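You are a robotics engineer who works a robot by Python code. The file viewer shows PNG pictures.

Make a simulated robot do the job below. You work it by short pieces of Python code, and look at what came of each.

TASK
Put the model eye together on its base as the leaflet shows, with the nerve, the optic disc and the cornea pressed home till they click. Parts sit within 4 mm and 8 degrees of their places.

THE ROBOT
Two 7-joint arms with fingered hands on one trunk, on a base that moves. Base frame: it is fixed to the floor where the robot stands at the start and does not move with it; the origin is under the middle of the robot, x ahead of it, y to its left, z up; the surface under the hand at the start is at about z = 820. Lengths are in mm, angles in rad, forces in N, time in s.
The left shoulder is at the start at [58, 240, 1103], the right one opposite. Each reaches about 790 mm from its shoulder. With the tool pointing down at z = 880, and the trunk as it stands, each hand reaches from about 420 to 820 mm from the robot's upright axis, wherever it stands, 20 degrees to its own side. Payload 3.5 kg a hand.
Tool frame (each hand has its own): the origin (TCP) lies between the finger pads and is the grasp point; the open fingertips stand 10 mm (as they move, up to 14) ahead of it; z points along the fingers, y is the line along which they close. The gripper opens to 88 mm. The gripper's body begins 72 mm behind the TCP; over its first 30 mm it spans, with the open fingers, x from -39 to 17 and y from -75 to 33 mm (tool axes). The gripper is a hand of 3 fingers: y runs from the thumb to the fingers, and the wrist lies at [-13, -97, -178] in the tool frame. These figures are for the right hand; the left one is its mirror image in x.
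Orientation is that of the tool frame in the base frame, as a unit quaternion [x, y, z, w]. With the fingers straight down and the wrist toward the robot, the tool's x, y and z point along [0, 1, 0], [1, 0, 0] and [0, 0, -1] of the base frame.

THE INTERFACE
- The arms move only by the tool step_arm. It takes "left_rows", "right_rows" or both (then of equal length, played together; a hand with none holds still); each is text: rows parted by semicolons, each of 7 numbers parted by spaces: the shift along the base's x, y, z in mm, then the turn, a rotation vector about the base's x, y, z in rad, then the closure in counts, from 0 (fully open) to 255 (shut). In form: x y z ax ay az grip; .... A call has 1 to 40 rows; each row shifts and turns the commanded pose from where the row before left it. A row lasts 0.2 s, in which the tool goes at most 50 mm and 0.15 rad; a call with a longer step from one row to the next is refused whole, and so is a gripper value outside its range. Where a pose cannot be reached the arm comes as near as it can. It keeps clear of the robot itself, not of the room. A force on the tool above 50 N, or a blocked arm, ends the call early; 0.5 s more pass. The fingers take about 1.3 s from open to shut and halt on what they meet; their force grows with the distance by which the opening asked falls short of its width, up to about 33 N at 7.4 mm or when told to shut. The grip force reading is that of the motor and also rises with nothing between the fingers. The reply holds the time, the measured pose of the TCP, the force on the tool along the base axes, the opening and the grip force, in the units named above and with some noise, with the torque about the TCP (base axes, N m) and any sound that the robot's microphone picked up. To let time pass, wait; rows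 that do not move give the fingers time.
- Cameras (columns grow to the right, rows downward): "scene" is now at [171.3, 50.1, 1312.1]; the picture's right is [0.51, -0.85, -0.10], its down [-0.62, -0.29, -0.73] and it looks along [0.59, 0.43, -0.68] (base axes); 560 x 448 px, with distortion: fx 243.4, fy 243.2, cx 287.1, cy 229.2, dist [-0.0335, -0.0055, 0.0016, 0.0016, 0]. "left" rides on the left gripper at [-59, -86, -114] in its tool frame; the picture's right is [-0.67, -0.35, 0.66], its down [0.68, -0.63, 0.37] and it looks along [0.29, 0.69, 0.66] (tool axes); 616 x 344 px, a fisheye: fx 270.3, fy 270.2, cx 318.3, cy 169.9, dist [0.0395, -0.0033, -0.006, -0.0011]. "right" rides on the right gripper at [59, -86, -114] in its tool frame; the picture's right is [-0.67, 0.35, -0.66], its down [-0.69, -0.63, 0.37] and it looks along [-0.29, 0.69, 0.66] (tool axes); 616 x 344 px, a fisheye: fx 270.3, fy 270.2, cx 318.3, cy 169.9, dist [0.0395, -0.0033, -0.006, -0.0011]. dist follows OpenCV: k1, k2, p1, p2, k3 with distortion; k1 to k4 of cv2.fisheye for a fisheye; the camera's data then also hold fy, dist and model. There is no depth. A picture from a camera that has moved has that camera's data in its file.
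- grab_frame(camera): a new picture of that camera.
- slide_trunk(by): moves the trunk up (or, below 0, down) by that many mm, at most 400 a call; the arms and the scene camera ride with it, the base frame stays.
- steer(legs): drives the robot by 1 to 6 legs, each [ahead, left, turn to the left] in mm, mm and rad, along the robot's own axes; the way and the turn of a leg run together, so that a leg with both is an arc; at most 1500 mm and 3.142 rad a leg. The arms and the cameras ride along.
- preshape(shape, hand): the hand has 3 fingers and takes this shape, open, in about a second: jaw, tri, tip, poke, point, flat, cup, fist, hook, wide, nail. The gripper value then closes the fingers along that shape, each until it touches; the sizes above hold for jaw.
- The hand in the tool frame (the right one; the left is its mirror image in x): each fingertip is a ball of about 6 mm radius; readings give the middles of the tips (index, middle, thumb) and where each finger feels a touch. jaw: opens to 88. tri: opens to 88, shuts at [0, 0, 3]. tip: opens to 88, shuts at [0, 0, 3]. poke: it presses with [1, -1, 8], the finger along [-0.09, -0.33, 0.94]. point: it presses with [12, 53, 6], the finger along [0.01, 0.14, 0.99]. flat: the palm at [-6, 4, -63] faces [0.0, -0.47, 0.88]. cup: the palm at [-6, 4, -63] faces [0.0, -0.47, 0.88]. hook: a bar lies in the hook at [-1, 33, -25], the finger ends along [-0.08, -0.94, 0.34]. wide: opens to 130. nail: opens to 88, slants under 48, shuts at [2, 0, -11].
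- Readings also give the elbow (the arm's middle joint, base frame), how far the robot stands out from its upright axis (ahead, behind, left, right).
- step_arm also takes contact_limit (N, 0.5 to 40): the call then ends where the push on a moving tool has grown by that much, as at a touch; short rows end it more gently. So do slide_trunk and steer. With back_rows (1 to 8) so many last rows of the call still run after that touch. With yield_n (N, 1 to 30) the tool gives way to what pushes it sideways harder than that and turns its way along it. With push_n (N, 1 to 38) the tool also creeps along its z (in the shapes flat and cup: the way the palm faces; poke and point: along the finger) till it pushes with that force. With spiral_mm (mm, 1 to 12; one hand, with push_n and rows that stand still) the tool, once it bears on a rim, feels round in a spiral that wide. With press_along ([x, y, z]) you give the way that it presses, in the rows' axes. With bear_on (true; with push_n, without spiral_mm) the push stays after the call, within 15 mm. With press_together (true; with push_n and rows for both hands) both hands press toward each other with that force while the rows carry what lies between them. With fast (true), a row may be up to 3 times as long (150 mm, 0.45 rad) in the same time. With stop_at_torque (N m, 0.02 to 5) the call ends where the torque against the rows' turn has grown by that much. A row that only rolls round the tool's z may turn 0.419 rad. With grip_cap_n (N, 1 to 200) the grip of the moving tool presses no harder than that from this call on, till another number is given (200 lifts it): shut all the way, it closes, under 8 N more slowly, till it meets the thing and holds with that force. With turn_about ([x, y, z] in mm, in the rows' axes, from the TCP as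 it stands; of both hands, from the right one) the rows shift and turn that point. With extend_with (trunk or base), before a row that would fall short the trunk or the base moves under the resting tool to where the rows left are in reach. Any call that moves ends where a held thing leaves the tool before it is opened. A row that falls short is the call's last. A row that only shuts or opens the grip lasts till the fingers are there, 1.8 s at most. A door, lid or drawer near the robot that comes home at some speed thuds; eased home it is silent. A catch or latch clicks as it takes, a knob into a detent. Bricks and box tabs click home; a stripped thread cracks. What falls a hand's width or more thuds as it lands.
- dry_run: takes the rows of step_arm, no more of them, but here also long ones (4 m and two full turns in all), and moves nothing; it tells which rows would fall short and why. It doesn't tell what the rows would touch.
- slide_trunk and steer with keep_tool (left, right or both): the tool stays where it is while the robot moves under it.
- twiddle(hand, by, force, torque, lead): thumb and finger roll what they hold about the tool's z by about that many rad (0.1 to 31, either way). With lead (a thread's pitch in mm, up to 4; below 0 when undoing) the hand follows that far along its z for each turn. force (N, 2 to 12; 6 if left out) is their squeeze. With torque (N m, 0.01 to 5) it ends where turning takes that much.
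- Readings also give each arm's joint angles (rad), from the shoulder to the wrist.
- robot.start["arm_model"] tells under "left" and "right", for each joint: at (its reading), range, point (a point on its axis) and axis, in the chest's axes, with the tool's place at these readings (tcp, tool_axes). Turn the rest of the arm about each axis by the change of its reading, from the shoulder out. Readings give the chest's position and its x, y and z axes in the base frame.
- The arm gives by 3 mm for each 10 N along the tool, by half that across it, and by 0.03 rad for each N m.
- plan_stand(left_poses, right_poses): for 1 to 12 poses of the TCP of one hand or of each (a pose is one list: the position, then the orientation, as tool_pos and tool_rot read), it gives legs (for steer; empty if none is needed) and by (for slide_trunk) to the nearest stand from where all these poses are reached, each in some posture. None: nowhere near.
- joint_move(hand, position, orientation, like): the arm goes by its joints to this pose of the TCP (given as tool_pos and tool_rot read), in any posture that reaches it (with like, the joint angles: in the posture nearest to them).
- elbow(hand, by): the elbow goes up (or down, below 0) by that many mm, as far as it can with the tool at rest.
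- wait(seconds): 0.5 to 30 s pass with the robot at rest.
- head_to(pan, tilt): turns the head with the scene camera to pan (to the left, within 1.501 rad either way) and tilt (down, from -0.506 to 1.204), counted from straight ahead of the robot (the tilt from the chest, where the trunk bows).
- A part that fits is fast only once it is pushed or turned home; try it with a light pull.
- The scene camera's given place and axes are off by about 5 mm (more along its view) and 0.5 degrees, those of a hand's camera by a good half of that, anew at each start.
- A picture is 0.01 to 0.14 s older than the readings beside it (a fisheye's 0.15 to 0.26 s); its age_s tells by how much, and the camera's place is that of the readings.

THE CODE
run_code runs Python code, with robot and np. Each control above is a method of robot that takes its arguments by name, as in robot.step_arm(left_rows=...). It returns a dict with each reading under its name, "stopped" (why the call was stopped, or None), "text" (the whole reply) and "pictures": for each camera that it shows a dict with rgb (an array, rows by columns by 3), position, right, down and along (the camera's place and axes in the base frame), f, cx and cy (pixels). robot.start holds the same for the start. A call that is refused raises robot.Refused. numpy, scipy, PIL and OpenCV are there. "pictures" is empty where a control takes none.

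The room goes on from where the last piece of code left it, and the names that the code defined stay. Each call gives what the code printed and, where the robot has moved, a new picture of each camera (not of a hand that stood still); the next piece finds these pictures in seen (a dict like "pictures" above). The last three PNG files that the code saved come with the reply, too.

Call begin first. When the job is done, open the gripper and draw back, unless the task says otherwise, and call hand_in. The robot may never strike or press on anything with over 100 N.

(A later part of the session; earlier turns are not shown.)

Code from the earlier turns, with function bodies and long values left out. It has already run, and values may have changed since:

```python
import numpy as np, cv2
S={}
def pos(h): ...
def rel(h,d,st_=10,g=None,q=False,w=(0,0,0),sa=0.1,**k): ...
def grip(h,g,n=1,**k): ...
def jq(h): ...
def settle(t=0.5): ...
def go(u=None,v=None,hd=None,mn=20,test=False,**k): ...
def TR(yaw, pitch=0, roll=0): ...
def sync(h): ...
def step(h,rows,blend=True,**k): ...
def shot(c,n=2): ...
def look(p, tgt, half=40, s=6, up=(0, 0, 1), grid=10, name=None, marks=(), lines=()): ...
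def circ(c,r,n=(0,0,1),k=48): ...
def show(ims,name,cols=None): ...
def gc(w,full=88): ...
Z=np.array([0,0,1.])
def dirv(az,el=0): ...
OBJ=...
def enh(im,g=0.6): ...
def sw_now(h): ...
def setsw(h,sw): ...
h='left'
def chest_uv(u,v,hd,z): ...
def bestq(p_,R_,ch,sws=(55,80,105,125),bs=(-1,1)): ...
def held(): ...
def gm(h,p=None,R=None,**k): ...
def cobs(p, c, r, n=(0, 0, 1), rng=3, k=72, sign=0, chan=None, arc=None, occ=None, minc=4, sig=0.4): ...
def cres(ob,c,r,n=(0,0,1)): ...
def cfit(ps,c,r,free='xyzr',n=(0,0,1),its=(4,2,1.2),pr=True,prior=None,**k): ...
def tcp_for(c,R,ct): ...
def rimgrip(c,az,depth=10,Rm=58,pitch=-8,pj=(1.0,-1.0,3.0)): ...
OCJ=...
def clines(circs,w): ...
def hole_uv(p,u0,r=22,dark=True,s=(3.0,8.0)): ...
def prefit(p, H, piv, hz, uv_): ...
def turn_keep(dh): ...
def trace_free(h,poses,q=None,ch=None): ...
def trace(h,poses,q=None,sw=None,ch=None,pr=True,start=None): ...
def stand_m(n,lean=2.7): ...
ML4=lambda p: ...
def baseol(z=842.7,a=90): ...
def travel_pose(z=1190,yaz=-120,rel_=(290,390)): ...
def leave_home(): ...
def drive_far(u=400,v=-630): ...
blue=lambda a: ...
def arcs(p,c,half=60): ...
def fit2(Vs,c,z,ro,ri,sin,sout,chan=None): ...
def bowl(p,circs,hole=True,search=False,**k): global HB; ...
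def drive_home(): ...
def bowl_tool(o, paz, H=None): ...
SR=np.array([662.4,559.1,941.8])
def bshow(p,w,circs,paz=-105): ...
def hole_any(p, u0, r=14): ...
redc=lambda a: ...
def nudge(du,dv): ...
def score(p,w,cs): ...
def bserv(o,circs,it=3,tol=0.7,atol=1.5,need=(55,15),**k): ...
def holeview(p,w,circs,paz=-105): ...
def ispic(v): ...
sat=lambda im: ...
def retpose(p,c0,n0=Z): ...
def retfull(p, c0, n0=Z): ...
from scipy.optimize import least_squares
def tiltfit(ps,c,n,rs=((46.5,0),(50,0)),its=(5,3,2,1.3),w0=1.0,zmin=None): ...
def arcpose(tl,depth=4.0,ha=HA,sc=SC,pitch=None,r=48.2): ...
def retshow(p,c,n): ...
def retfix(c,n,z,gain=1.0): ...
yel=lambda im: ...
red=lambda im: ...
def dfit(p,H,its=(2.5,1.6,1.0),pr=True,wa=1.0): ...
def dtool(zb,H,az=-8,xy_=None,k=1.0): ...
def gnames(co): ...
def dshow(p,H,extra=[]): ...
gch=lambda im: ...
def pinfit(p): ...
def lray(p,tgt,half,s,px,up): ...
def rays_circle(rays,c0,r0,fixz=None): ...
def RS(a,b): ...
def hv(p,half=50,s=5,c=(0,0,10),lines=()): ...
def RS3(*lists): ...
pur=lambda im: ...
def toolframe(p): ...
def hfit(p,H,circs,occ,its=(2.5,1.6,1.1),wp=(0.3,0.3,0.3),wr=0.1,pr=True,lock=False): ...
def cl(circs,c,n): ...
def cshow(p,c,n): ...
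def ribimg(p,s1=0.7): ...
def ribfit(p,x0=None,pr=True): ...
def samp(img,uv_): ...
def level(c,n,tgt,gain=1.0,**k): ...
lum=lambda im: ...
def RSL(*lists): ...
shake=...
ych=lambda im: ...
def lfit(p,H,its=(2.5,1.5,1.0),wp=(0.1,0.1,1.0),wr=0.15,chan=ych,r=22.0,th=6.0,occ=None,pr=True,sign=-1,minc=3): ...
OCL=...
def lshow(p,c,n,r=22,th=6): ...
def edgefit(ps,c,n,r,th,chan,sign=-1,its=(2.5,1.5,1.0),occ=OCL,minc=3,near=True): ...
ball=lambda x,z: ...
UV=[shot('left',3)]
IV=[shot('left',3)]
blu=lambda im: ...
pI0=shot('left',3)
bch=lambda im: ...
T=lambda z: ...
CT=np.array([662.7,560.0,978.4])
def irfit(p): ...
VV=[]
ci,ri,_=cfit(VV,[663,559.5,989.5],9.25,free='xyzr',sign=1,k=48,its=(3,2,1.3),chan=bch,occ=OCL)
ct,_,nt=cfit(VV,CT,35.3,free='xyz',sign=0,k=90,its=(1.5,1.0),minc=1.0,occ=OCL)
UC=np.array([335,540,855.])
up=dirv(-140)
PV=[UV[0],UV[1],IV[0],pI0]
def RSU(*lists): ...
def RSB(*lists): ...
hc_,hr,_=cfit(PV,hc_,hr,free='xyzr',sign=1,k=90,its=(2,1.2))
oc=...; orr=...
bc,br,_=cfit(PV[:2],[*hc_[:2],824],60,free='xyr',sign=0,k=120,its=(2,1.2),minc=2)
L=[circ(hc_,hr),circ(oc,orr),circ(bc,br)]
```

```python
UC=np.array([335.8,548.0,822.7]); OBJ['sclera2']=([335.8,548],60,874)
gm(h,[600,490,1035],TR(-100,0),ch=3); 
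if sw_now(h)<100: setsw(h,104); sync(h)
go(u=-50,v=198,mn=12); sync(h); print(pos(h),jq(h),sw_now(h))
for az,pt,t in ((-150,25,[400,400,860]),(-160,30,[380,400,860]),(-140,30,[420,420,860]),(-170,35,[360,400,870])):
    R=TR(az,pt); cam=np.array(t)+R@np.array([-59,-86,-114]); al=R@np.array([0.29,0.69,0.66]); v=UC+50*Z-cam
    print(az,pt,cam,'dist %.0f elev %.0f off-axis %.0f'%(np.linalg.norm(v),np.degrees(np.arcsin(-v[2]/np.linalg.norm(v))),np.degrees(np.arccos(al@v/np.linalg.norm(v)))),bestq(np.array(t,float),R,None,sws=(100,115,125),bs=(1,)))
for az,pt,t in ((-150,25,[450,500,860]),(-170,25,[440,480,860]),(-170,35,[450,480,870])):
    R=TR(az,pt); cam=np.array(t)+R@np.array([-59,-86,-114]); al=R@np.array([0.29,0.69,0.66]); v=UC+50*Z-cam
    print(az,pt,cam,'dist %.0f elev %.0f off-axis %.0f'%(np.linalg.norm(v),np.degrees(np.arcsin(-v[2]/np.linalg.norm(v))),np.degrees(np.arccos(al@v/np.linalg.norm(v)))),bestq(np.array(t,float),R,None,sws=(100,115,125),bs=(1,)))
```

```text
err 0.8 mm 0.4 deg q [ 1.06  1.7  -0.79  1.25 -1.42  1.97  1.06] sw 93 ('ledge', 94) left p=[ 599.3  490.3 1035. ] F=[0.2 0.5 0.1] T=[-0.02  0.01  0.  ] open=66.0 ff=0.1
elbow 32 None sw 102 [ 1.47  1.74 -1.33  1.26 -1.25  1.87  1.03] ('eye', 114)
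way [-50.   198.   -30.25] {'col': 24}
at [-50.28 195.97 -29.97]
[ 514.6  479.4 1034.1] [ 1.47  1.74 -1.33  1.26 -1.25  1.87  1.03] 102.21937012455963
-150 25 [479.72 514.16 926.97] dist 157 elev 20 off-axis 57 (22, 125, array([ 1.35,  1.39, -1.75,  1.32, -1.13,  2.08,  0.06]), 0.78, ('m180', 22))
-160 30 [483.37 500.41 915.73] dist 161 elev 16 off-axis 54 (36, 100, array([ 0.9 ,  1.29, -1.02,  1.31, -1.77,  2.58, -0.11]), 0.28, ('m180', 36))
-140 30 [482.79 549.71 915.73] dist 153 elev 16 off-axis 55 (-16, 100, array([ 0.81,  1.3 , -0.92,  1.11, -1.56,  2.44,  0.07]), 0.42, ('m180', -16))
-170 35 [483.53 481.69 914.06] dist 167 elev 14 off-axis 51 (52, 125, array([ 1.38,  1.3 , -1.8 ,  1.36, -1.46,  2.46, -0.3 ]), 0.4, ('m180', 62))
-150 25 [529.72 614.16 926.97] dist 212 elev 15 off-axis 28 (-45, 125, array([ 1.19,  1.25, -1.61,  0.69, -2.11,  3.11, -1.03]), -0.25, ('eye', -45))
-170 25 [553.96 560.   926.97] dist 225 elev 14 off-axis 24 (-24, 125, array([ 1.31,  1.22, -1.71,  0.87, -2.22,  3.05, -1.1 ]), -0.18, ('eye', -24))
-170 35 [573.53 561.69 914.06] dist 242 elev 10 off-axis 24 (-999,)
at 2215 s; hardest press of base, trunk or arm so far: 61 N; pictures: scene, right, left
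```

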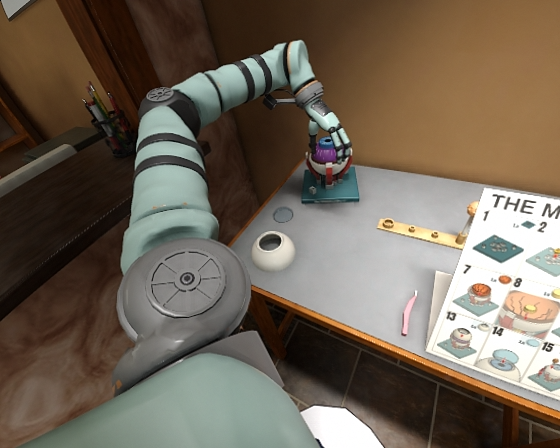

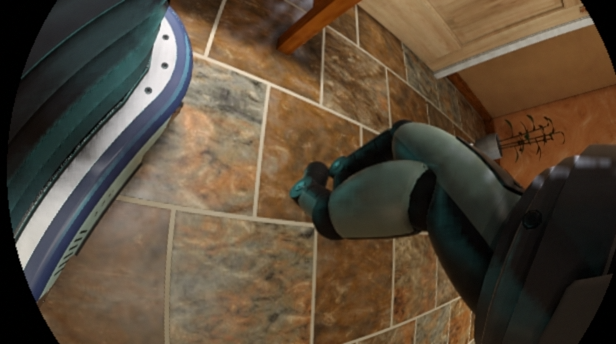

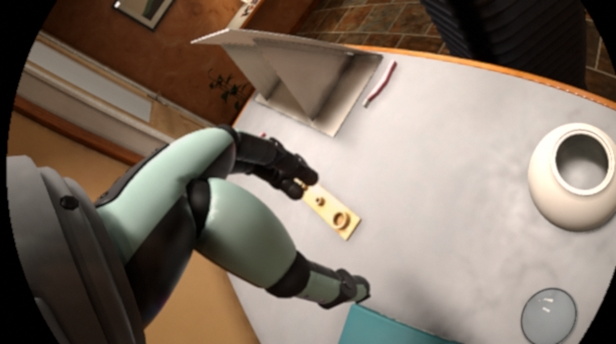

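```python
R=TR(-172,27); t=np.array([365,425,852.])
print(trace(h,[([420,420,950],TR(-135,8)),(t,R)],sw=112))
gm(h,[420,420,950],TR(-135,8),ch=3,g=gc(30))
if sw_now(h)<110: setsw(h,114); sync(h)
gm(h,t,R,ch=3); settle(); p=shot('left',4); UP=p
prof=[np.array([[*(UC[:2]+dirv(a)[:2]*r),822.7+z] for a in np.linspace(0,360,60)]) for r,z in ((35,49.7),(29.1,47.6),(60,0))]
show([look(p,UC+35*Z,62,8),look(p,UC+35*Z,62,8,lines=prof)],'a.png')
```

```text
[ 1.38  1.71 -1.48  1.6  -1.17  1.86  0.58] (0.61, 3) ('ledge', 106) e 0.001
    [ 1.09  1.36 -1.37  1.41 -1.74  2.49 -0.25] (0.38, 6) ('m180', 49) e 0.001
(array([ 1.09,  1.36, -1.37,  1.41, -1.74,  2.49, -0.25]), (0.38, 6), ('m180', 49), np.float64(0.001185973198356359))
err 2.5 mm 0.3 deg q [ 1.3   1.72 -1.37  1.6  -1.19  1.88  0.58] sw 111 ('ledge', 101) left p=[422.1 421.4 950.1] F=[ 0.3  0.1 -0.2] T=[0.02 0.02 0.01] open=30.6 ff=0.1
err 2.4 mm 0.1 deg q [ 1.26  1.38 -1.6   1.44 -1.58  2.37 -0.21] sw 119 ('m180', 58) left p=[365.2 426.  854.2] F=[-0.3 -0.3  0.8] T=[-0.02  0.02 -0.05] open=30.6 ff=0.1
at 2222 s; hardest press of base, trunk or arm so far: 61 N; pictures: scene, left, a.png
```

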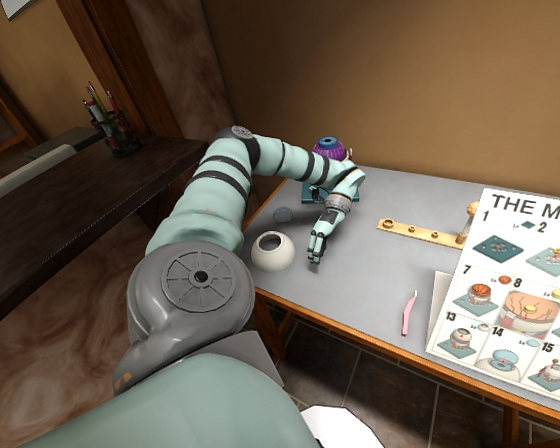

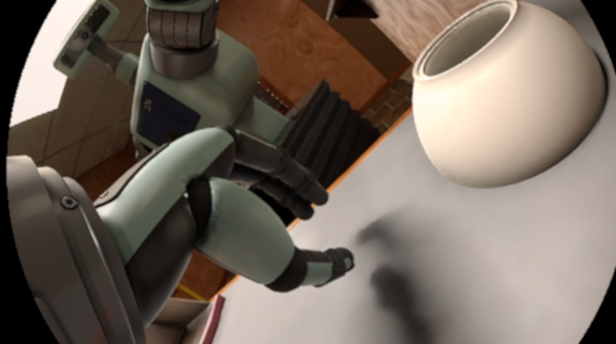

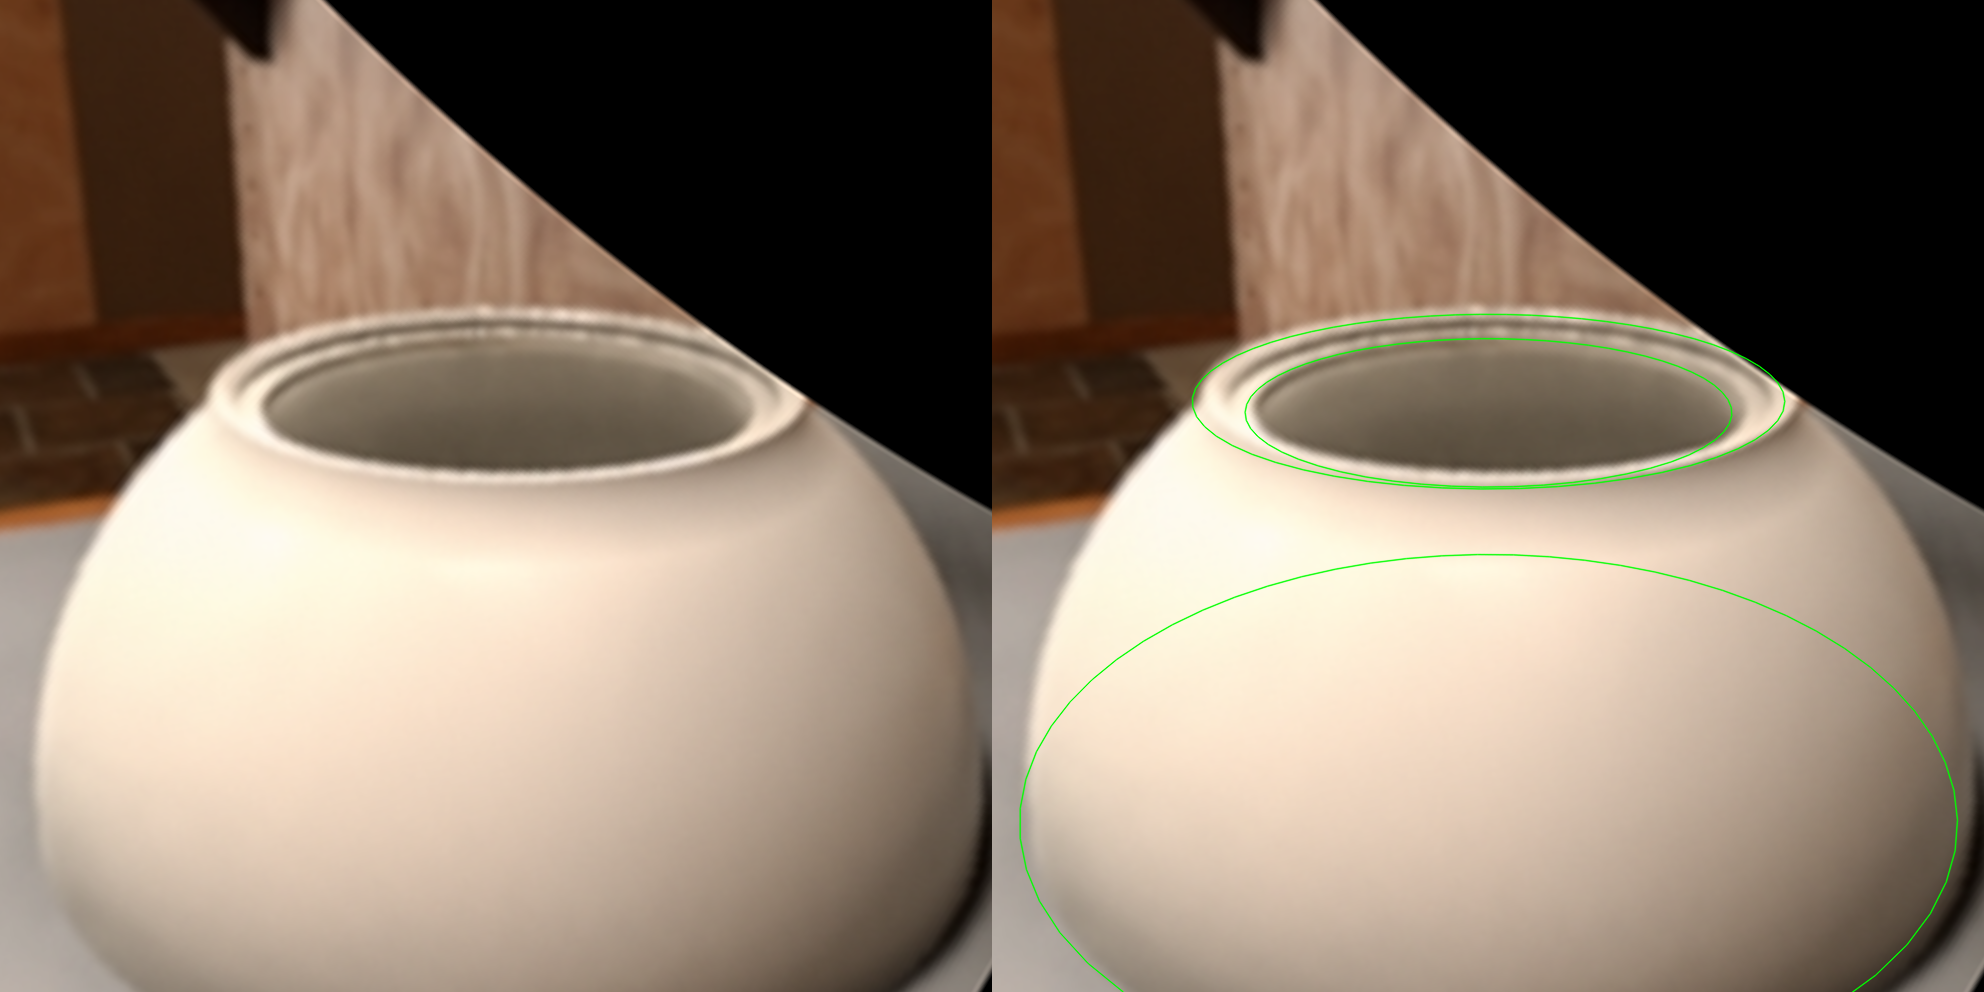

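```python
c,_,_=cfit(PV[:3]+[UP],[335.8,548,870.3],29.1,free='xyz',sign=1,k=90,its=(2,1.2)); 
def lippose(c,yaz,pitch,lam=50,Rm=57.75):
    R=TR(yaz,pitch); pt=np.array(c)+Rm*(dirv(yaz+180)*np.cos(np.radians(lam))+Z*np.sin(np.radians(lam))); return pt-R@np.array([1.5,-1.0,3.0]),R
for yaz in (-170,-150,-130,-110,-90):
    print(yaz,[bestq(*lippose(UC,yaz,pt),None,sws=(100,115,130),bs=(1,)) for pt in (-35,-50)])
ch=chest_uv(36,198,-30,1126)
for yaz in (-130,-110,-90,-70):
    print('eye',yaz,[bestq(*lippose(SR+dz*Z,yaz,pt),ch,sws=(85,100,115),bs=(1,)) for pt,dz in ((-45,65),(-55,10))])
```

```text
cfit c [336.   547.89 870.45] r 29.10 tilt [0. 0.] n 281 med 0.18
-170 [(42, 130, array([ 0.98,  2.15, -1.44,  2.19, -1.67,  1.05,  0.49]), 0.33, ('sclera2', 53)), (20, 130, array([ 1.19,  2.23, -1.73,  2.36, -2.11,  0.83,  0.89]), 0.15, ('sclera2', 42))]
-150 [(45, 130, array([ 0.99,  2.15, -1.46,  2.17, -1.65,  1.04,  0.81]), 0.35, ('sclera2', 53)), (20, 130, array([ 1.11,  2.19, -1.63,  2.36, -2.16,  0.93,  1.27]), 0.16, ('sclera2', 42))]
-130 [(46, 130, array([ 1.02,  2.16, -1.49,  2.15, -1.63,  1.03,  1.13]), 0.36, ('sclera2', 53)), (25, 115, array([ 1.87,  2.22, -2.26,  2.32, -2.33,  1.3 ,  1.41]), 0.2, ('sclera2', 42))]
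-110 [(47, 130, array([ 1.06,  2.17, -1.53,  2.15, -1.63,  1.01,  1.46]), 0.37, ('sclera2', 53)), (31, 115, array([ 1.92,  2.18, -2.29,  2.27, -2.31,  1.39,  1.71]), 0.24, ('sclera2', 42))]
-90 [(47, 130, array([ 1.09,  2.18, -1.57,  2.15, -1.63,  1.  ,  1.8 ]), 0.36, ('sclera2', 53)), (35, 130, array([ 0.81,  2.09, -1.26,  2.24, -2.02,  1.2 ,  2.13]), 0.28, ('sclera2', 42))]
eye -130 [(80, 100, array([ 1.68,  1.6 , -1.46,  1.16, -2.07,  1.94,  0.53]), 0.79, ('bwall', 114)), (63, 100, array([ 1.3 ,  1.63, -1.14,  1.4 , -2.22,  1.75,  0.81]), 0.64, ('eye', 63))]
eye -110 [(80, 100, array([ 1.69,  1.56, -1.47,  1.1 , -2.12,  2.01,  0.82]), 0.74, ('bwall', 107)), (63, 100, array([ 1.38,  1.56, -1.22,  1.3 , -2.3 ,  1.9 ,  1.05]), 0.56, ('eye', 63))]
eye -90 [(80, 100, array([ 1.69,  1.53, -1.47,  1.03, -2.16,  2.08,  1.09]), 0.7, ('bwall', 98)), (64, 100, array([ 1.44,  1.49, -1.28,  1.17, -2.35,  2.04,  1.25]), 0.51, ('eye', 64))]
eye -70 [(80, 100, array([ 1.69,  1.5 , -1.47,  0.96, -2.2 ,  2.16,  1.35]), 0.67, ('bwall', 90)), (63, 115, array([ 1.74,  1.43, -1.79,  1.02, -2.05,  1.95,  1.54]), 0.77, ('eye', 63))]
at 2222 s; hardest press of base, trunk or arm so far: 61 N; pictures: none, as the robot has not moved
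```

```python
UC=np.array([336.0,548.0,822.7])
gm(h,[420,440,960],TR(-130,0),ch=3); go(u=-112,v=196,mn=12); sync(h); print(pos(h),jq(h),sw_now(h))
t,R=lippose(UC,-120,-35,lam=50); di=dirv(-120)
print(trace(h,[(t+8*di+45*Z,R),(t+8*di,R),(t,R),lippose(UC,-120,-50)],sw=120))
```

```text
err 2.0 mm 0.5 deg q [ 1.27  1.83 -1.3   1.71 -1.22  1.76  0.76] sw 110 ('ledge', 101) left p=[418.2 439.2 960.2] F=[-0.4  0.8  0. ] T=[ 0.   -0.01 -0.01] open=30.6 ff=0.1
way [-112.    196.    -29.97] {}
at [-113.81  194.39  -30.31]
[357.4 429.7 960.3] [ 1.27  1.83 -1.3   1.71 -1.22  1.76  0.76] 109.92230091067387
    [ 4.28  1.78 -4.54  1.84 -1.64  1.3   1.14] (-1.97, 3) ('ledge', 96) e 0.001
    [ 5.06  1.83 -5.37  1.83 -1.68  1.24  1.2 ] (-2.8, 3) ('sclera2', 53) e 0.001
    [ 5.12  1.83 -5.42  1.8  -1.67  1.25  1.16] (-2.86, 3) ('sclera2', 53) e 0.001
    [ 5.15  1.85 -5.46  1.97 -2.07  1.26  1.52] (-2.9, 3) ('sclera2', 42) e 0.002
(array([ 1.07,  2.  , -1.45,  2.09, -2.05,  1.18,  1.56]), (0.43, 4), ('sclera2', 42), np.float64(0.0007458873011390428))
at 2228 s; hardest press of base, trunk or arm so far: 61 N; pictures: scene, right, left
```

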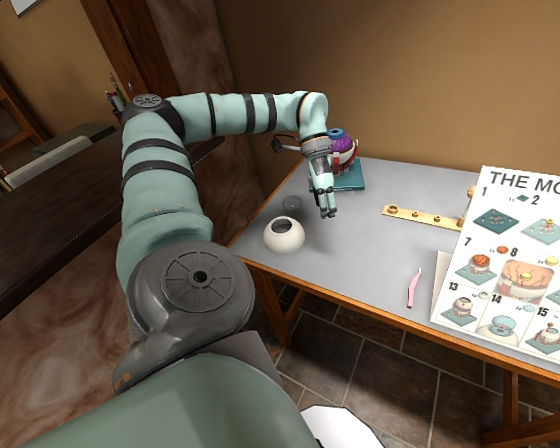

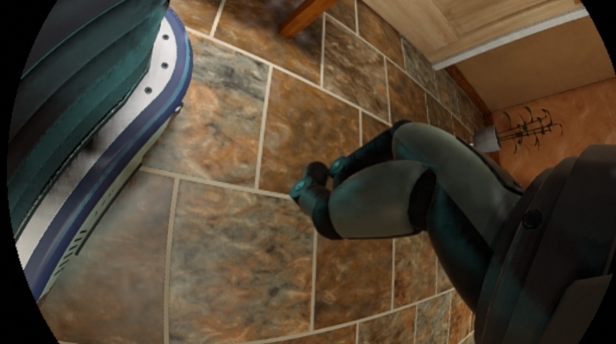

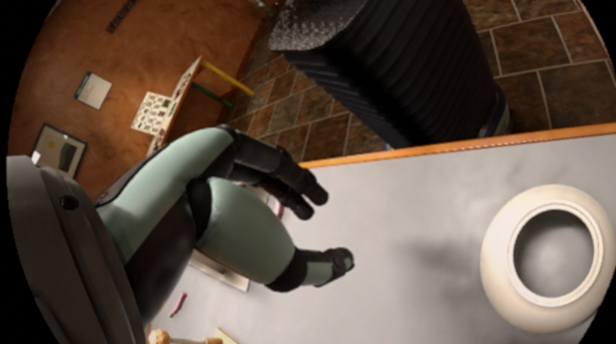

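```python
gm(h,t+5*di+45*Z,R,ch=3,g=gc(20)); grip(h,gc(20),2); settle(); print(S['left_fingertips'])
pU=shot('left',3); c,_,_=cfit([pU],UC+47.7*Z,29.1,free='xy',sign=1,k=90,its=(2,1.2),occ=OCJ); UC[:2]=c[:2]
t,R=lippose(UC,-120,-35,lam=50)
gm(h,t+5*di+18*Z,R,contact_limit=4); settle(); d=t+5*di-pos(h); r=rel(h,d,st_=2.5,contact_limit=3.5)
if not r['stopped']: r=rel(h,-5*di,st_=1.7,contact_limit=3.5)
settle(); print(S['left_mean force'],pos(h)-t)
p=shot('left',3); s=shot('scene',3)
show([look(pU,UC+40*Z,70,4,up=di,lines=[circ(c,29.1)]),look(p,UC+40*Z,70,4,up=di,lines=[circ(c,29.1)]),look(s,UC+45*Z,70,4)],'a.png')
```

```text
err 0.8 mm 0.3 deg q [ 1.11  2.11 -1.37  1.96 -1.59  1.29  1.12] sw 122 ('ledge', 92) left p=[349.2 574.  914.5] F=[0.8 0.8 0.8] T=[-0.01 -0.02 -0.02] open=19.2 ff=0.1
left p=[349.2 573.6 914.6] F=[ 0.1  0.2 -0.2] T=[ 0.01 -0.02  0.03] open=19.2 ff=0.0
[[-5.2, 15.5, 4.2], [8.5, 16.1, 3.7], [-0.3, -17.2, 2.6]]
cfit c [335.94 547.2  870.4 ] r 29.10 tilt [0. 0.] n 40 med 0.09
err 1.5 mm 0.3 deg q [ 1.07  2.06 -1.41  1.96 -1.6   1.2   1.17] sw 124 ('sclera2', 72) left p=[348.1 573.9 887.4] F=[0.2 0.2 0.6] T=[0.01 0.   0.  ] open=19.2 ff=0.1
left p=[351.4 574.  869.3] F=[ 0.1  0.1 -0.6] T=[-0.01 -0.01  0.  ] open=19.2 ff=0.1
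left p=[353.7 577.6 867.7] F=[-0.6 -0.1  0.8] T=[ 0.   -0.01  0.01] open=19.2 ff=0.1
[-0.26, 0.2, 0.02] [ 1.77 -0.5  -1.12]
at 2239 s; hardest press of base, trunk or arm so far: 61 N; pictures: scene, left, a.png
```

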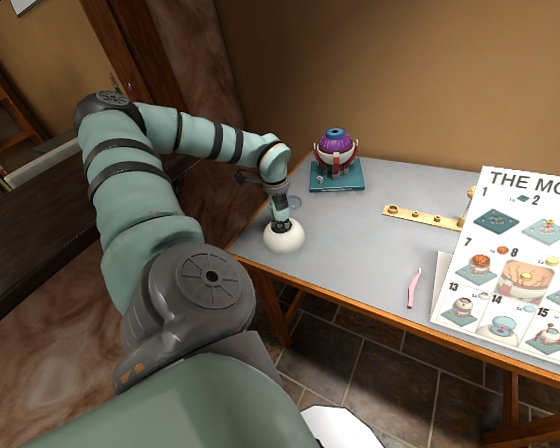

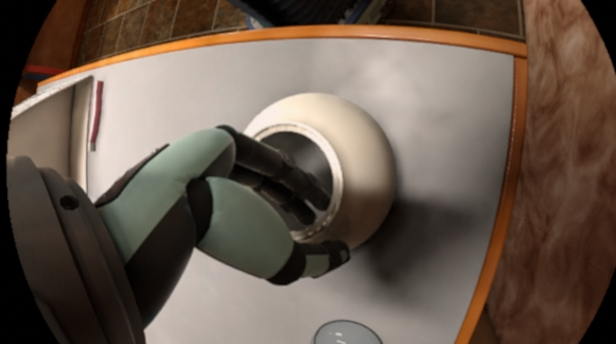

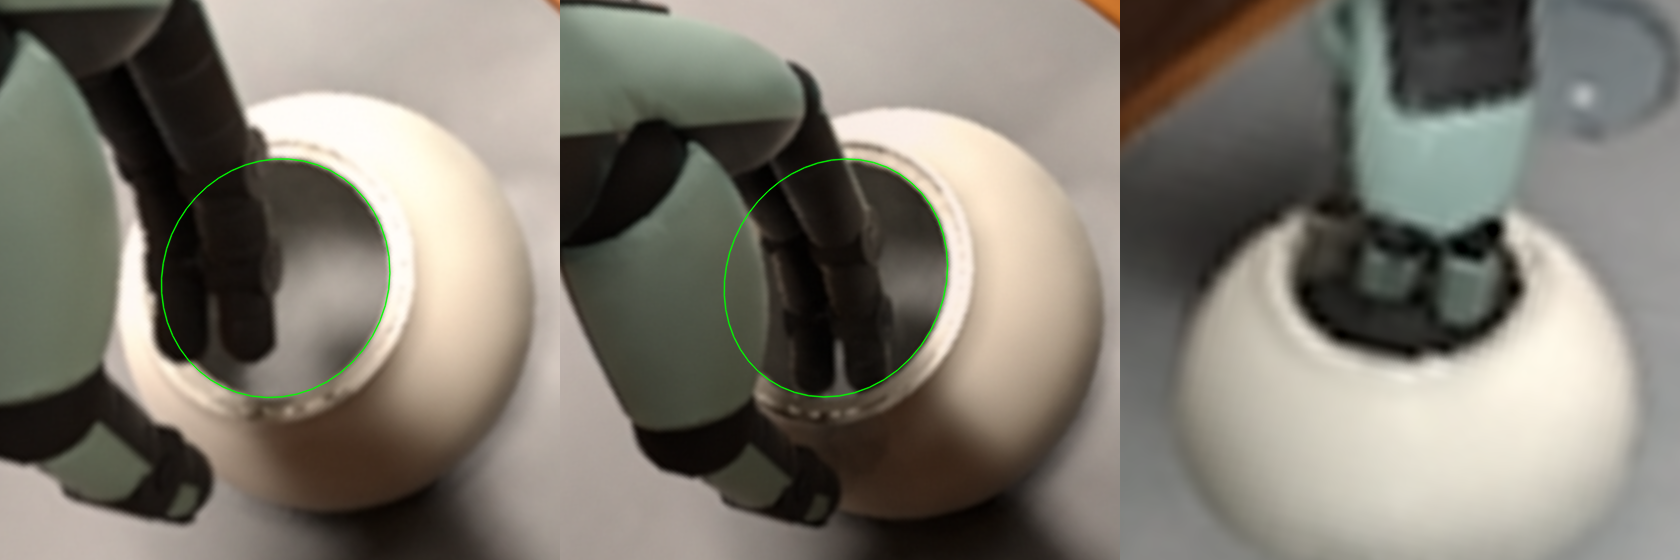

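```python
grip(h,gc(10),2,grip_cap_n=15)
t2,R2=lippose(UC,-120,-43,lam=49); gm(h,t2,R2,contact_limit=4,sa=0.04)
grip(h,255,4); settle(); print(S['left_touch'],S['left_fingertips'],S['left_mean force'],S['left_opening'])
pU0=shot('left',3)
rel(h,(0,0,10),st_=2.5); settle(2); print(S['left_touch'],S['left_mean force'])
p=shot('left',3); s=shot('scene',3)
show([hv(pU0,75,3.7,(0,30,-10)),hv(p,75,3.7,(0,30,-10)),look(s,UC+45*Z,75,3.7)],'a.png')
```

```text
left p=[353.7 577.3 867.9] F=[-0.4 -0.2  0.2] T=[0.   0.02 0.02] open=9.1 ff=3.1
err 1.2 mm 0.2 deg q [ 1.03  2.03 -1.41  2.02 -1.82  1.13  1.39] sw 125 ('sclera2', 49) left p=[352.9 579.  867. ] F=[ 0.5 -0.3 -0.5] T=[0.02 0.   0.03] open=8.5 ff=0.6
left p=[352.9 578.8 867.1] F=[ 0.   0.2 -0.1] T=[-0.03  0.03  0.01] open=4.5 ff=15.1
[[-5.3, 1.2, 1.6], [10.9, 2.8, 1.7], [-0.5, -2.7, 0.3]] [[-4.5, 3.4, 2.2], [9.9, 6.7, 1.7], [0.2, -6.8, -0.2]] [-0.27, 0.19, -0.45] 4.5
left p=[352.5 578.  878.2] F=[ 0.7 -0.5  0. ] T=[-0.02 -0.01 -0.03] open=4.5 ff=15.1
[[-5.2, 1.2, 0.9], [9.7, 2.4, 1.4], [0.2, -3.2, 1.0]] [0.26, 0.04, -0.44]
at 2248 s; hardest press of base, trunk or arm so far: 61 N; pictures: scene, left, a.png
```

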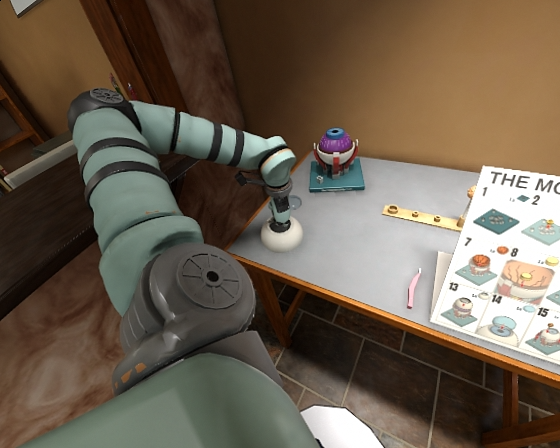

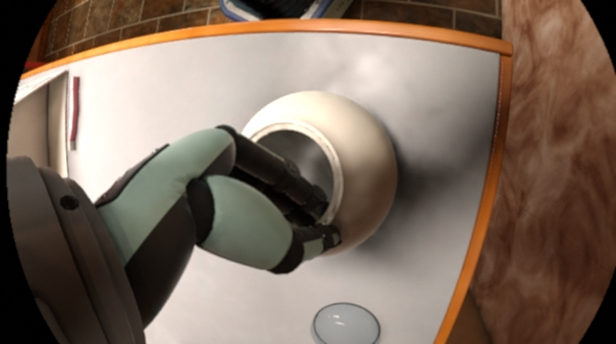

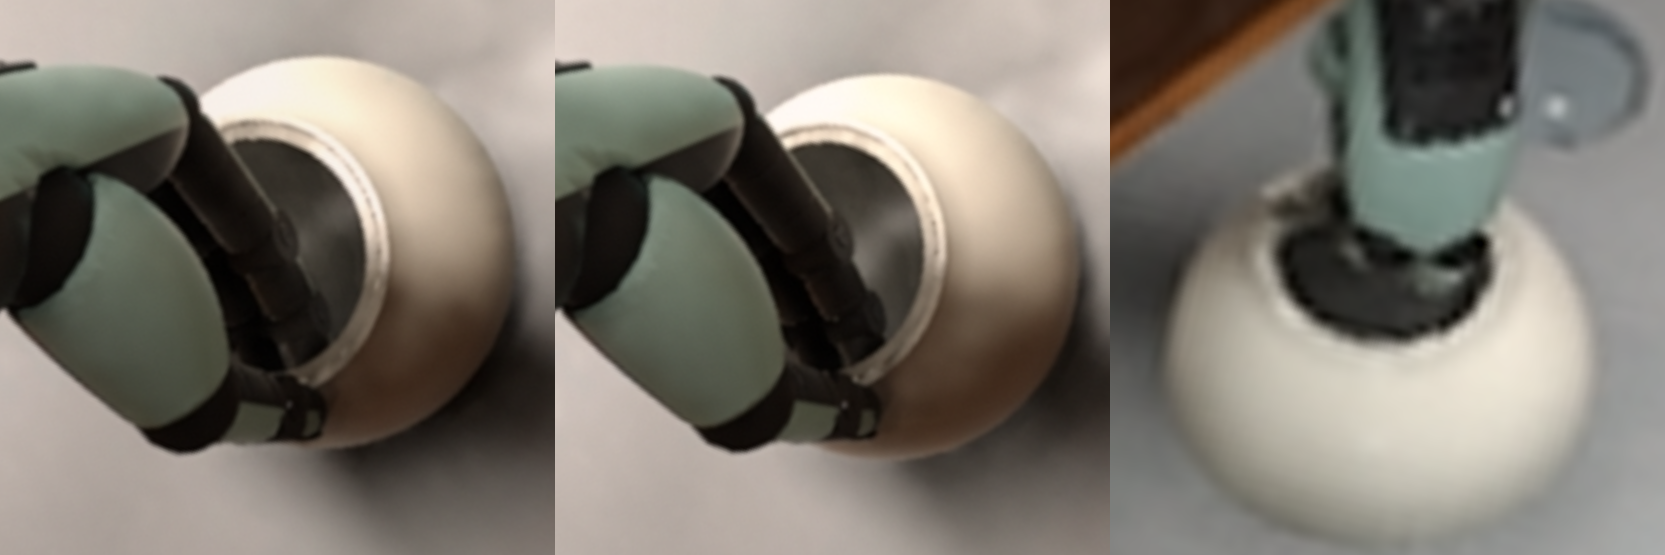

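```python
OCU=np.array([[0,100],[225,120],[262,148],[295,172],[312,184],[330,196],[332,222],[344,226],[344,248],[305,262],[285,278],[245,272],[190,240],[140,344],[0,344]],np.float32)
def sobs(p,c,n,Rs,rng,occ,sign=0,minc=3,chan=None,zmin=2,zmax=46):
    v=p['position']-c; D=np.linalg.norm(v); v=v/D; cc=c+v*Rs**2/D; r=Rs*np.sqrt(1-Rs**2/D**2)
    ob=cobs(p,cc,r,v,rng,k=120,sign=sign,occ=occ,minc=minc,chan=chan); out=[]
    for o,d,u in ob:
        X=o+d*((c-o)@d)
        if zmin<(X-c)@n<zmax: out.append((o,d,u))
    return out
def sres(ob,c,Rs): return np.array([np.linalg.norm(np.cross(c-o,d))-Rs for o,d,u in ob])
RU=60.0; HZ=47.7
def ufit(p,H,its=(4,2.5,1.5,1.0),pr=True,piv=np.array([1.5,-1,2.]),wpv=1.0,hole=True,hsign=1):
    T0,Rt=toolframe(p); c0=T0+Rt@H[0]; n0=Rt@H[1]; c=c0.copy(); n=n0.copy(); e1=np.cross(n0,Rt[:,0]); e1/=np.linalg.norm(e1); e2=np.cross(n0,e1); pv=T0+Rt@piv
    for rng in its:
        o1=sobs(p,c,n,RU,rng,OCU); o2=cobs(p,c+HZ*n,29.1,n,min(rng,2.5),k=90,sign=hsign,occ=OCU) if hole else []
        def f(x):
            n_=n0+x[3]*e1+x[4]*e2; n_/=np.linalg.norm(n_); c_=c0+x[:3]
            return np.concatenate([sres(o1,c_,RU),cres(o2,c_+HZ*n_,29.1,n_) if o2 else [],[wpv*(np.linalg.norm(c_-pv)-DPV),0.5*wpv*((pv-c_)@n_-ZPV)],0.02*x[3:]*57])
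        x=least_squares(f,np.zeros(5),loss='soft_l1',f_scale=0.25).x; c=c0+x[:3]; n=n0+x[3]*e1+x[4]*e2; n/=np.linalg.norm(n)
    H=(Rt.T@(c-T0),Rt.T@n); d=Rt[:,1].copy(); d[2]=0; d/=np.linalg.norm(d)
    if pr: print('dome',c,'tilt far-down %.1f side %.1f'%(np.degrees(n@d),np.degrees(n@np.cross(Z,d))),'n',len(o1),len(o2),'med %.2f %.2f'%(np.median(abs(sres(o1,c,RU))),np.median(abs(cres(o2,c+HZ*n,29.1,n))) if o2 else -1),'pv %.1f %.1f'%(np.linalg.norm(c-pv),(pv-c)@n),'hand',H[0])
    return H,c,n
def ulines(p,c,n):
    v=p['position']-c; D=np.linalg.norm(v); v=v/D; return [circ(c+v*RU**2/D,RU*np.sqrt(1-RU**2/D**2),v),circ(c+HZ*n,29.1,n)]
DPV,ZPV=57.7,43.5
T0,Rt=toolframe(pU0); HU0=(Rt.T@(UC-T0),Rt.T@Z); HU0,c,n=ufit(pU0,HU0,wpv=0.01); HU0,c,n=ufit(pU0,HU0,wpv=1.0)
HU,c,n=ufit(p,HU0); HU,c,n=ufit(p,HU); a_=hv(p,75,3.7,(0,30,-10),lines=ulines(p,c,n))
rel(h,(0,0,5),q=True); r=step(h,shake); settle(8); p=shot('left',3); HU,c,n=ufit(p,HU); HU,c,n=ufit(p,HU); print(S['left_touch'],S['left_mean force'])
show([a_,hv(p,75,3.7,(0,30,-10),lines=ulines(p,c,n))],'a.png')
```

```text
dome [335.12 549.82 821.42] tilt far-down 1.5 side 0.0 n 46 33 med 0.08 0.09 pv 58.4 45.1 hand [-1.09 56.55 11.44]
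dome [335.18 549.83 821.63] tilt far-down 1.5 side -0.1 n 46 33 med 0.08 0.02 pv 58.2 44.8 hand [-1.04 56.38 11.3 ]
dome [337.21 554.09 828.95] tilt far-down 7.7 side 0.1 n 43 35 med 0.04 0.08 pv 58.0 44.5 hand [-1.4  54.9  17.03]
dome [337.21 554.09 828.93] tilt far-down 7.7 side 0.1 n 43 35 med 0.05 0.08 pv 58.0 44.5 hand [-1.4  54.91 17.04]
dome [338.79 557.14 831.9 ] tilt far-down 11.1 side -1.4 n 47 37 med 0.09 0.10 pv 59.0 45.0 hand [-0.31 55.07 20.26]
dome [338.79 557.14 831.9 ] tilt far-down 11.1 side -1.4 n 47 37 med 0.08 0.10 pv 59.0 45.0 hand [-0.31 55.07 20.26]
[[-5.4, 2.3, 1.0], [9.2, 3.1, -0.1], [-0.3, -1.8, 1.4]] [-0.04, 0.16, -0.48]
at 2259 s; hardest press of base, trunk or arm so far: 61 N; pictures: scene, left, a.png
```

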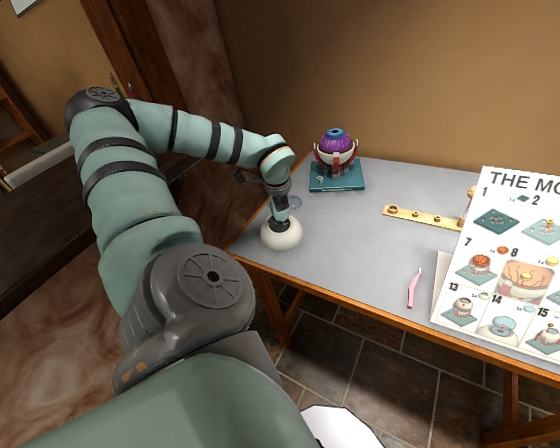

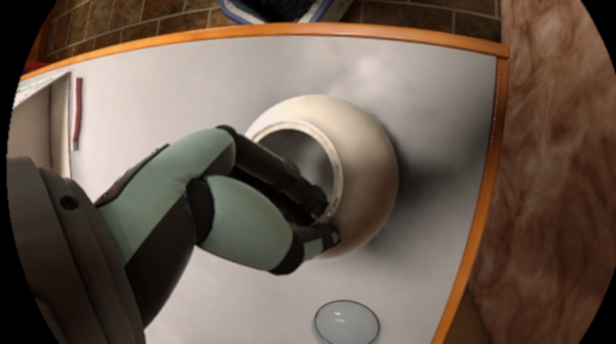

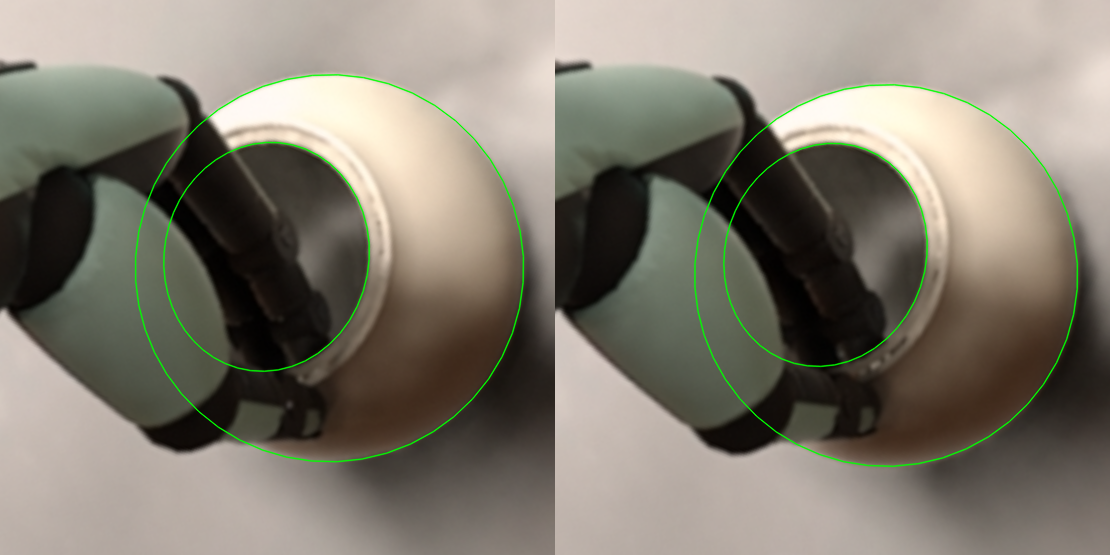

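```python
grip(h,255,3,grip_cap_n=26); p=shot('left',2); HU,c,n=ufit(p,HU)
rel(h,(0,0,15),st_=3); settle(2); p=shot('left',2); HU,c,n=ufit(p,HU); HU,c,n=ufit(p,HU); print(S['left_touch'],S['left_mean force'])
r=step(h,shake); settle(8); p=shot('left',3); HU,c,n=ufit(p,HU); HU,c,n=ufit(p,HU); print(S['left_touch'],S['left_mean force'],S['left_fingertips'])
show([hv(p,75,3.7,(0,30,-10),lines=ulines(p,c,n)),look(shot('scene',2),c+30*Z,75,3.7)],'a.png')
```

```text
left p=[352.1 580.3 883.7] F=[ 1.1  0.1 -0.3] T=[ 0.01  0.01 -0.01] open=3.3 ff=26.4
dome [341.19 554.92 831.77] tilt far-down 10.5 side -3.8 n 47 35 med 0.10 0.10 pv 59.4 45.4 hand [ 2.97 55.57 20.04]
left p=[353.5 579.2 898.3] F=[-0.3 -0.6 -1.2] T=[ 0.01 -0.01  0.  ] open=2.9 ff=26.2
dome [339.59 557.29 844.55] tilt far-down 12.3 side -3.0 n 23 37 med 0.41 0.16 pv 60.4 45.5 hand [-1.14 56.09 21.52]
dome [335.59 560.86 845.08] tilt far-down 12.7 side 2.6 n 41 37 med 0.09 0.11 pv 59.9 45.5 hand [-6.38 54.92 21.88]
[[-5.3, 2.3, 1.1], [9.7, 4.2, 1.7], [0.7, -2.2, 1.1]] [0.11, 0.24, -0.82]
dome [340.17 555.33 846.39] tilt far-down 11.7 side -2.4 n 46 34 med 0.07 0.11 pv 59.2 45.1 hand [ 1.69 55.13 20.84]
dome [340.17 555.34 846.37] tilt far-down 11.8 side -2.4 n 46 34 med 0.08 0.10 pv 59.2 45.1 hand [ 1.69 55.14 20.86]
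[[-5.8, 2.2, 1.2], [9.4, 2.8, 0.7], [0.0, -1.0, 1.0]] [0.14, 0.16, -1.19] [[-5.2, 3.5, 3.2], [10.5, 6.5, 1.7], [0.3, -5.0, 0.4]]
at 2275 s; hardest press of base, trunk or arm so far: 61 N; pictures: scene, left, a.png
```

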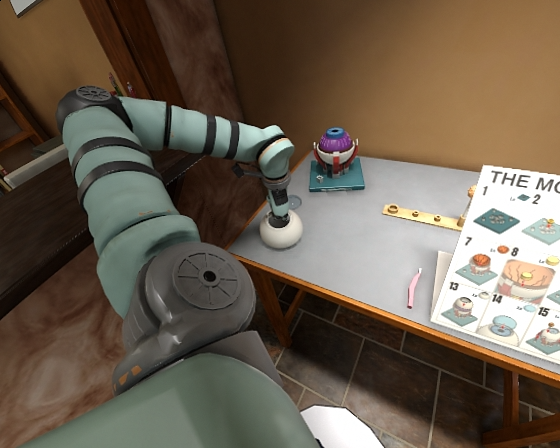

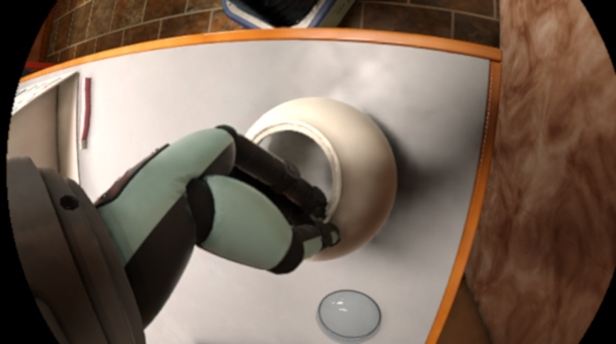

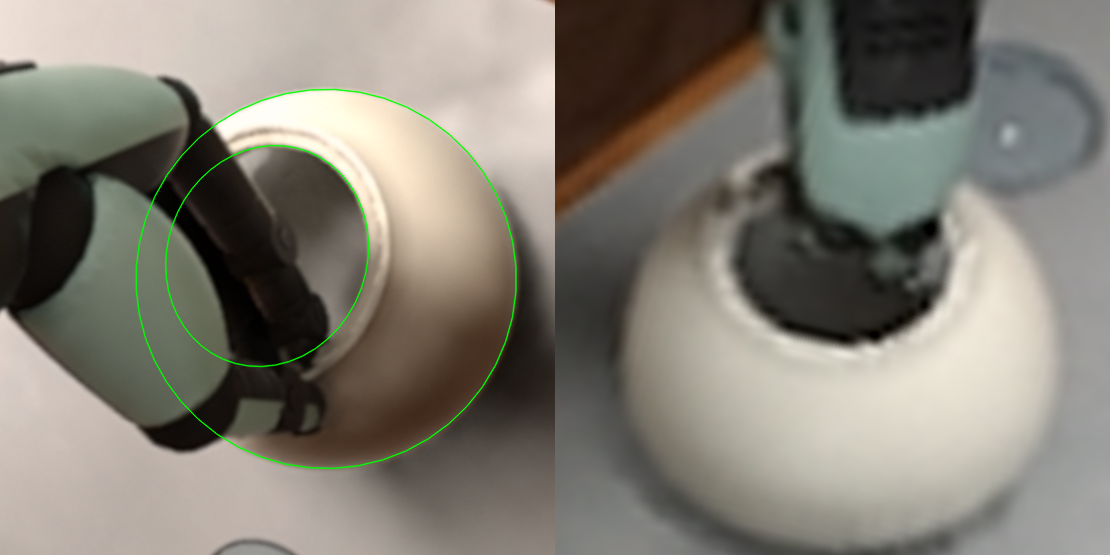

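```python
OBJ.pop('sclera2',None); DPV,ZPV=59.0,45.0
R=TR(-115,-40)
gm(h,pos(h)+np.array([15,-15,70]),R,ch=4,q=True); print(jq(h),sw_now(h))
if sw_now(h)>116: setsw(h,113); sync(h)
gm(h,[440,520,1060],TR(-105,-40),ch=4); print(S['left_touch'])
if sw_now(h)>110: setsw(h,106); sync(h)
p=shot('left',2); HU,c,n=ufit(p,HU); HU,c,n=ufit(p,HU)
go(u=36,v=200,mn=14); sync(h); held(); print(pos(h),jq(h),sw_now(h))
p=shot('left',2); HU,c,n=ufit(p,HU); HU,c,n=ufit(p,HU)
show([hv(p,90,3.2,(0,30,-10),lines=ulines(p,c,n)),look(shot('scene',2),c,100,2.9)],'a.png')
```

```text
err 4.1 mm 0.2 deg q [ 1.17  2.09 -1.21  1.96 -1.74  1.54  1.23] sw 114 ('ledge', 119) left p=[366.7 559.9 971.3] F=[-0.4 -0.2 -1.1] T=[ 0.01 -0.02 -0.01] open=3.2 ff=26.2
[ 1.17  2.09 -1.21  1.96 -1.74  1.54  1.23] 114.00570212085691
err 2.1 mm 0.1 deg q [ 1.34  1.77 -0.97  1.59 -2.12  2.17  1.11] sw 93 ('ledge', 113) left p=[ 438.9  519.8 1061.8] F=[-0.1  0.2 -1.1] T=[0.02 0.03 0.02] open=2.0 ff=26.1
[[-3.8, 1.8, 2.3], [10.6, 0.2, 0.8], [0.0, -3.1, 0.5]]
dome [ 433.6   494.43 1009.06] tilt far-down 13.2 side -1.0 n 13 17 med 0.26 0.31 pv 58.5 42.9 hand [ 1.53 53.89 22.37]
dome [ 434.04  495.75 1009.81] tilt far-down 15.2 side -0.9 n 13 18 med 0.32 0.28 pv 57.2 41.0 hand [ 1.62 52.35 22.7 ]
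way [ 36.   200.   -30.31] {'col': 23}
at [ 37.03 205.13 -30.37]
touch [[-4.3, 1.7, 2.2], [12.1, 0.4, -0.4], [1.4, -3.4, 0.8]] open 2.1
[ 582.8  549.9 1059.3] [ 1.34  1.77 -0.97  1.59 -2.12  2.17  1.11] 93.50920525833722
dome [ 586.03  518.95 1012.31] tilt far-down 8.5 side -9.6 n 52 32 med 0.15 0.20 pv 57.6 43.0 hand [10.78 53.48 18.13]
dome [ 586.03  518.92 1012.33] tilt far-down 8.5 side -9.7 n 51 32 med 0.19 0.19 pv 57.6 43.0 hand [10.79 53.49 18.11]
at 2282 s; hardest press of base, trunk or arm so far: 61 N; pictures: scene, right, left, a.png
```

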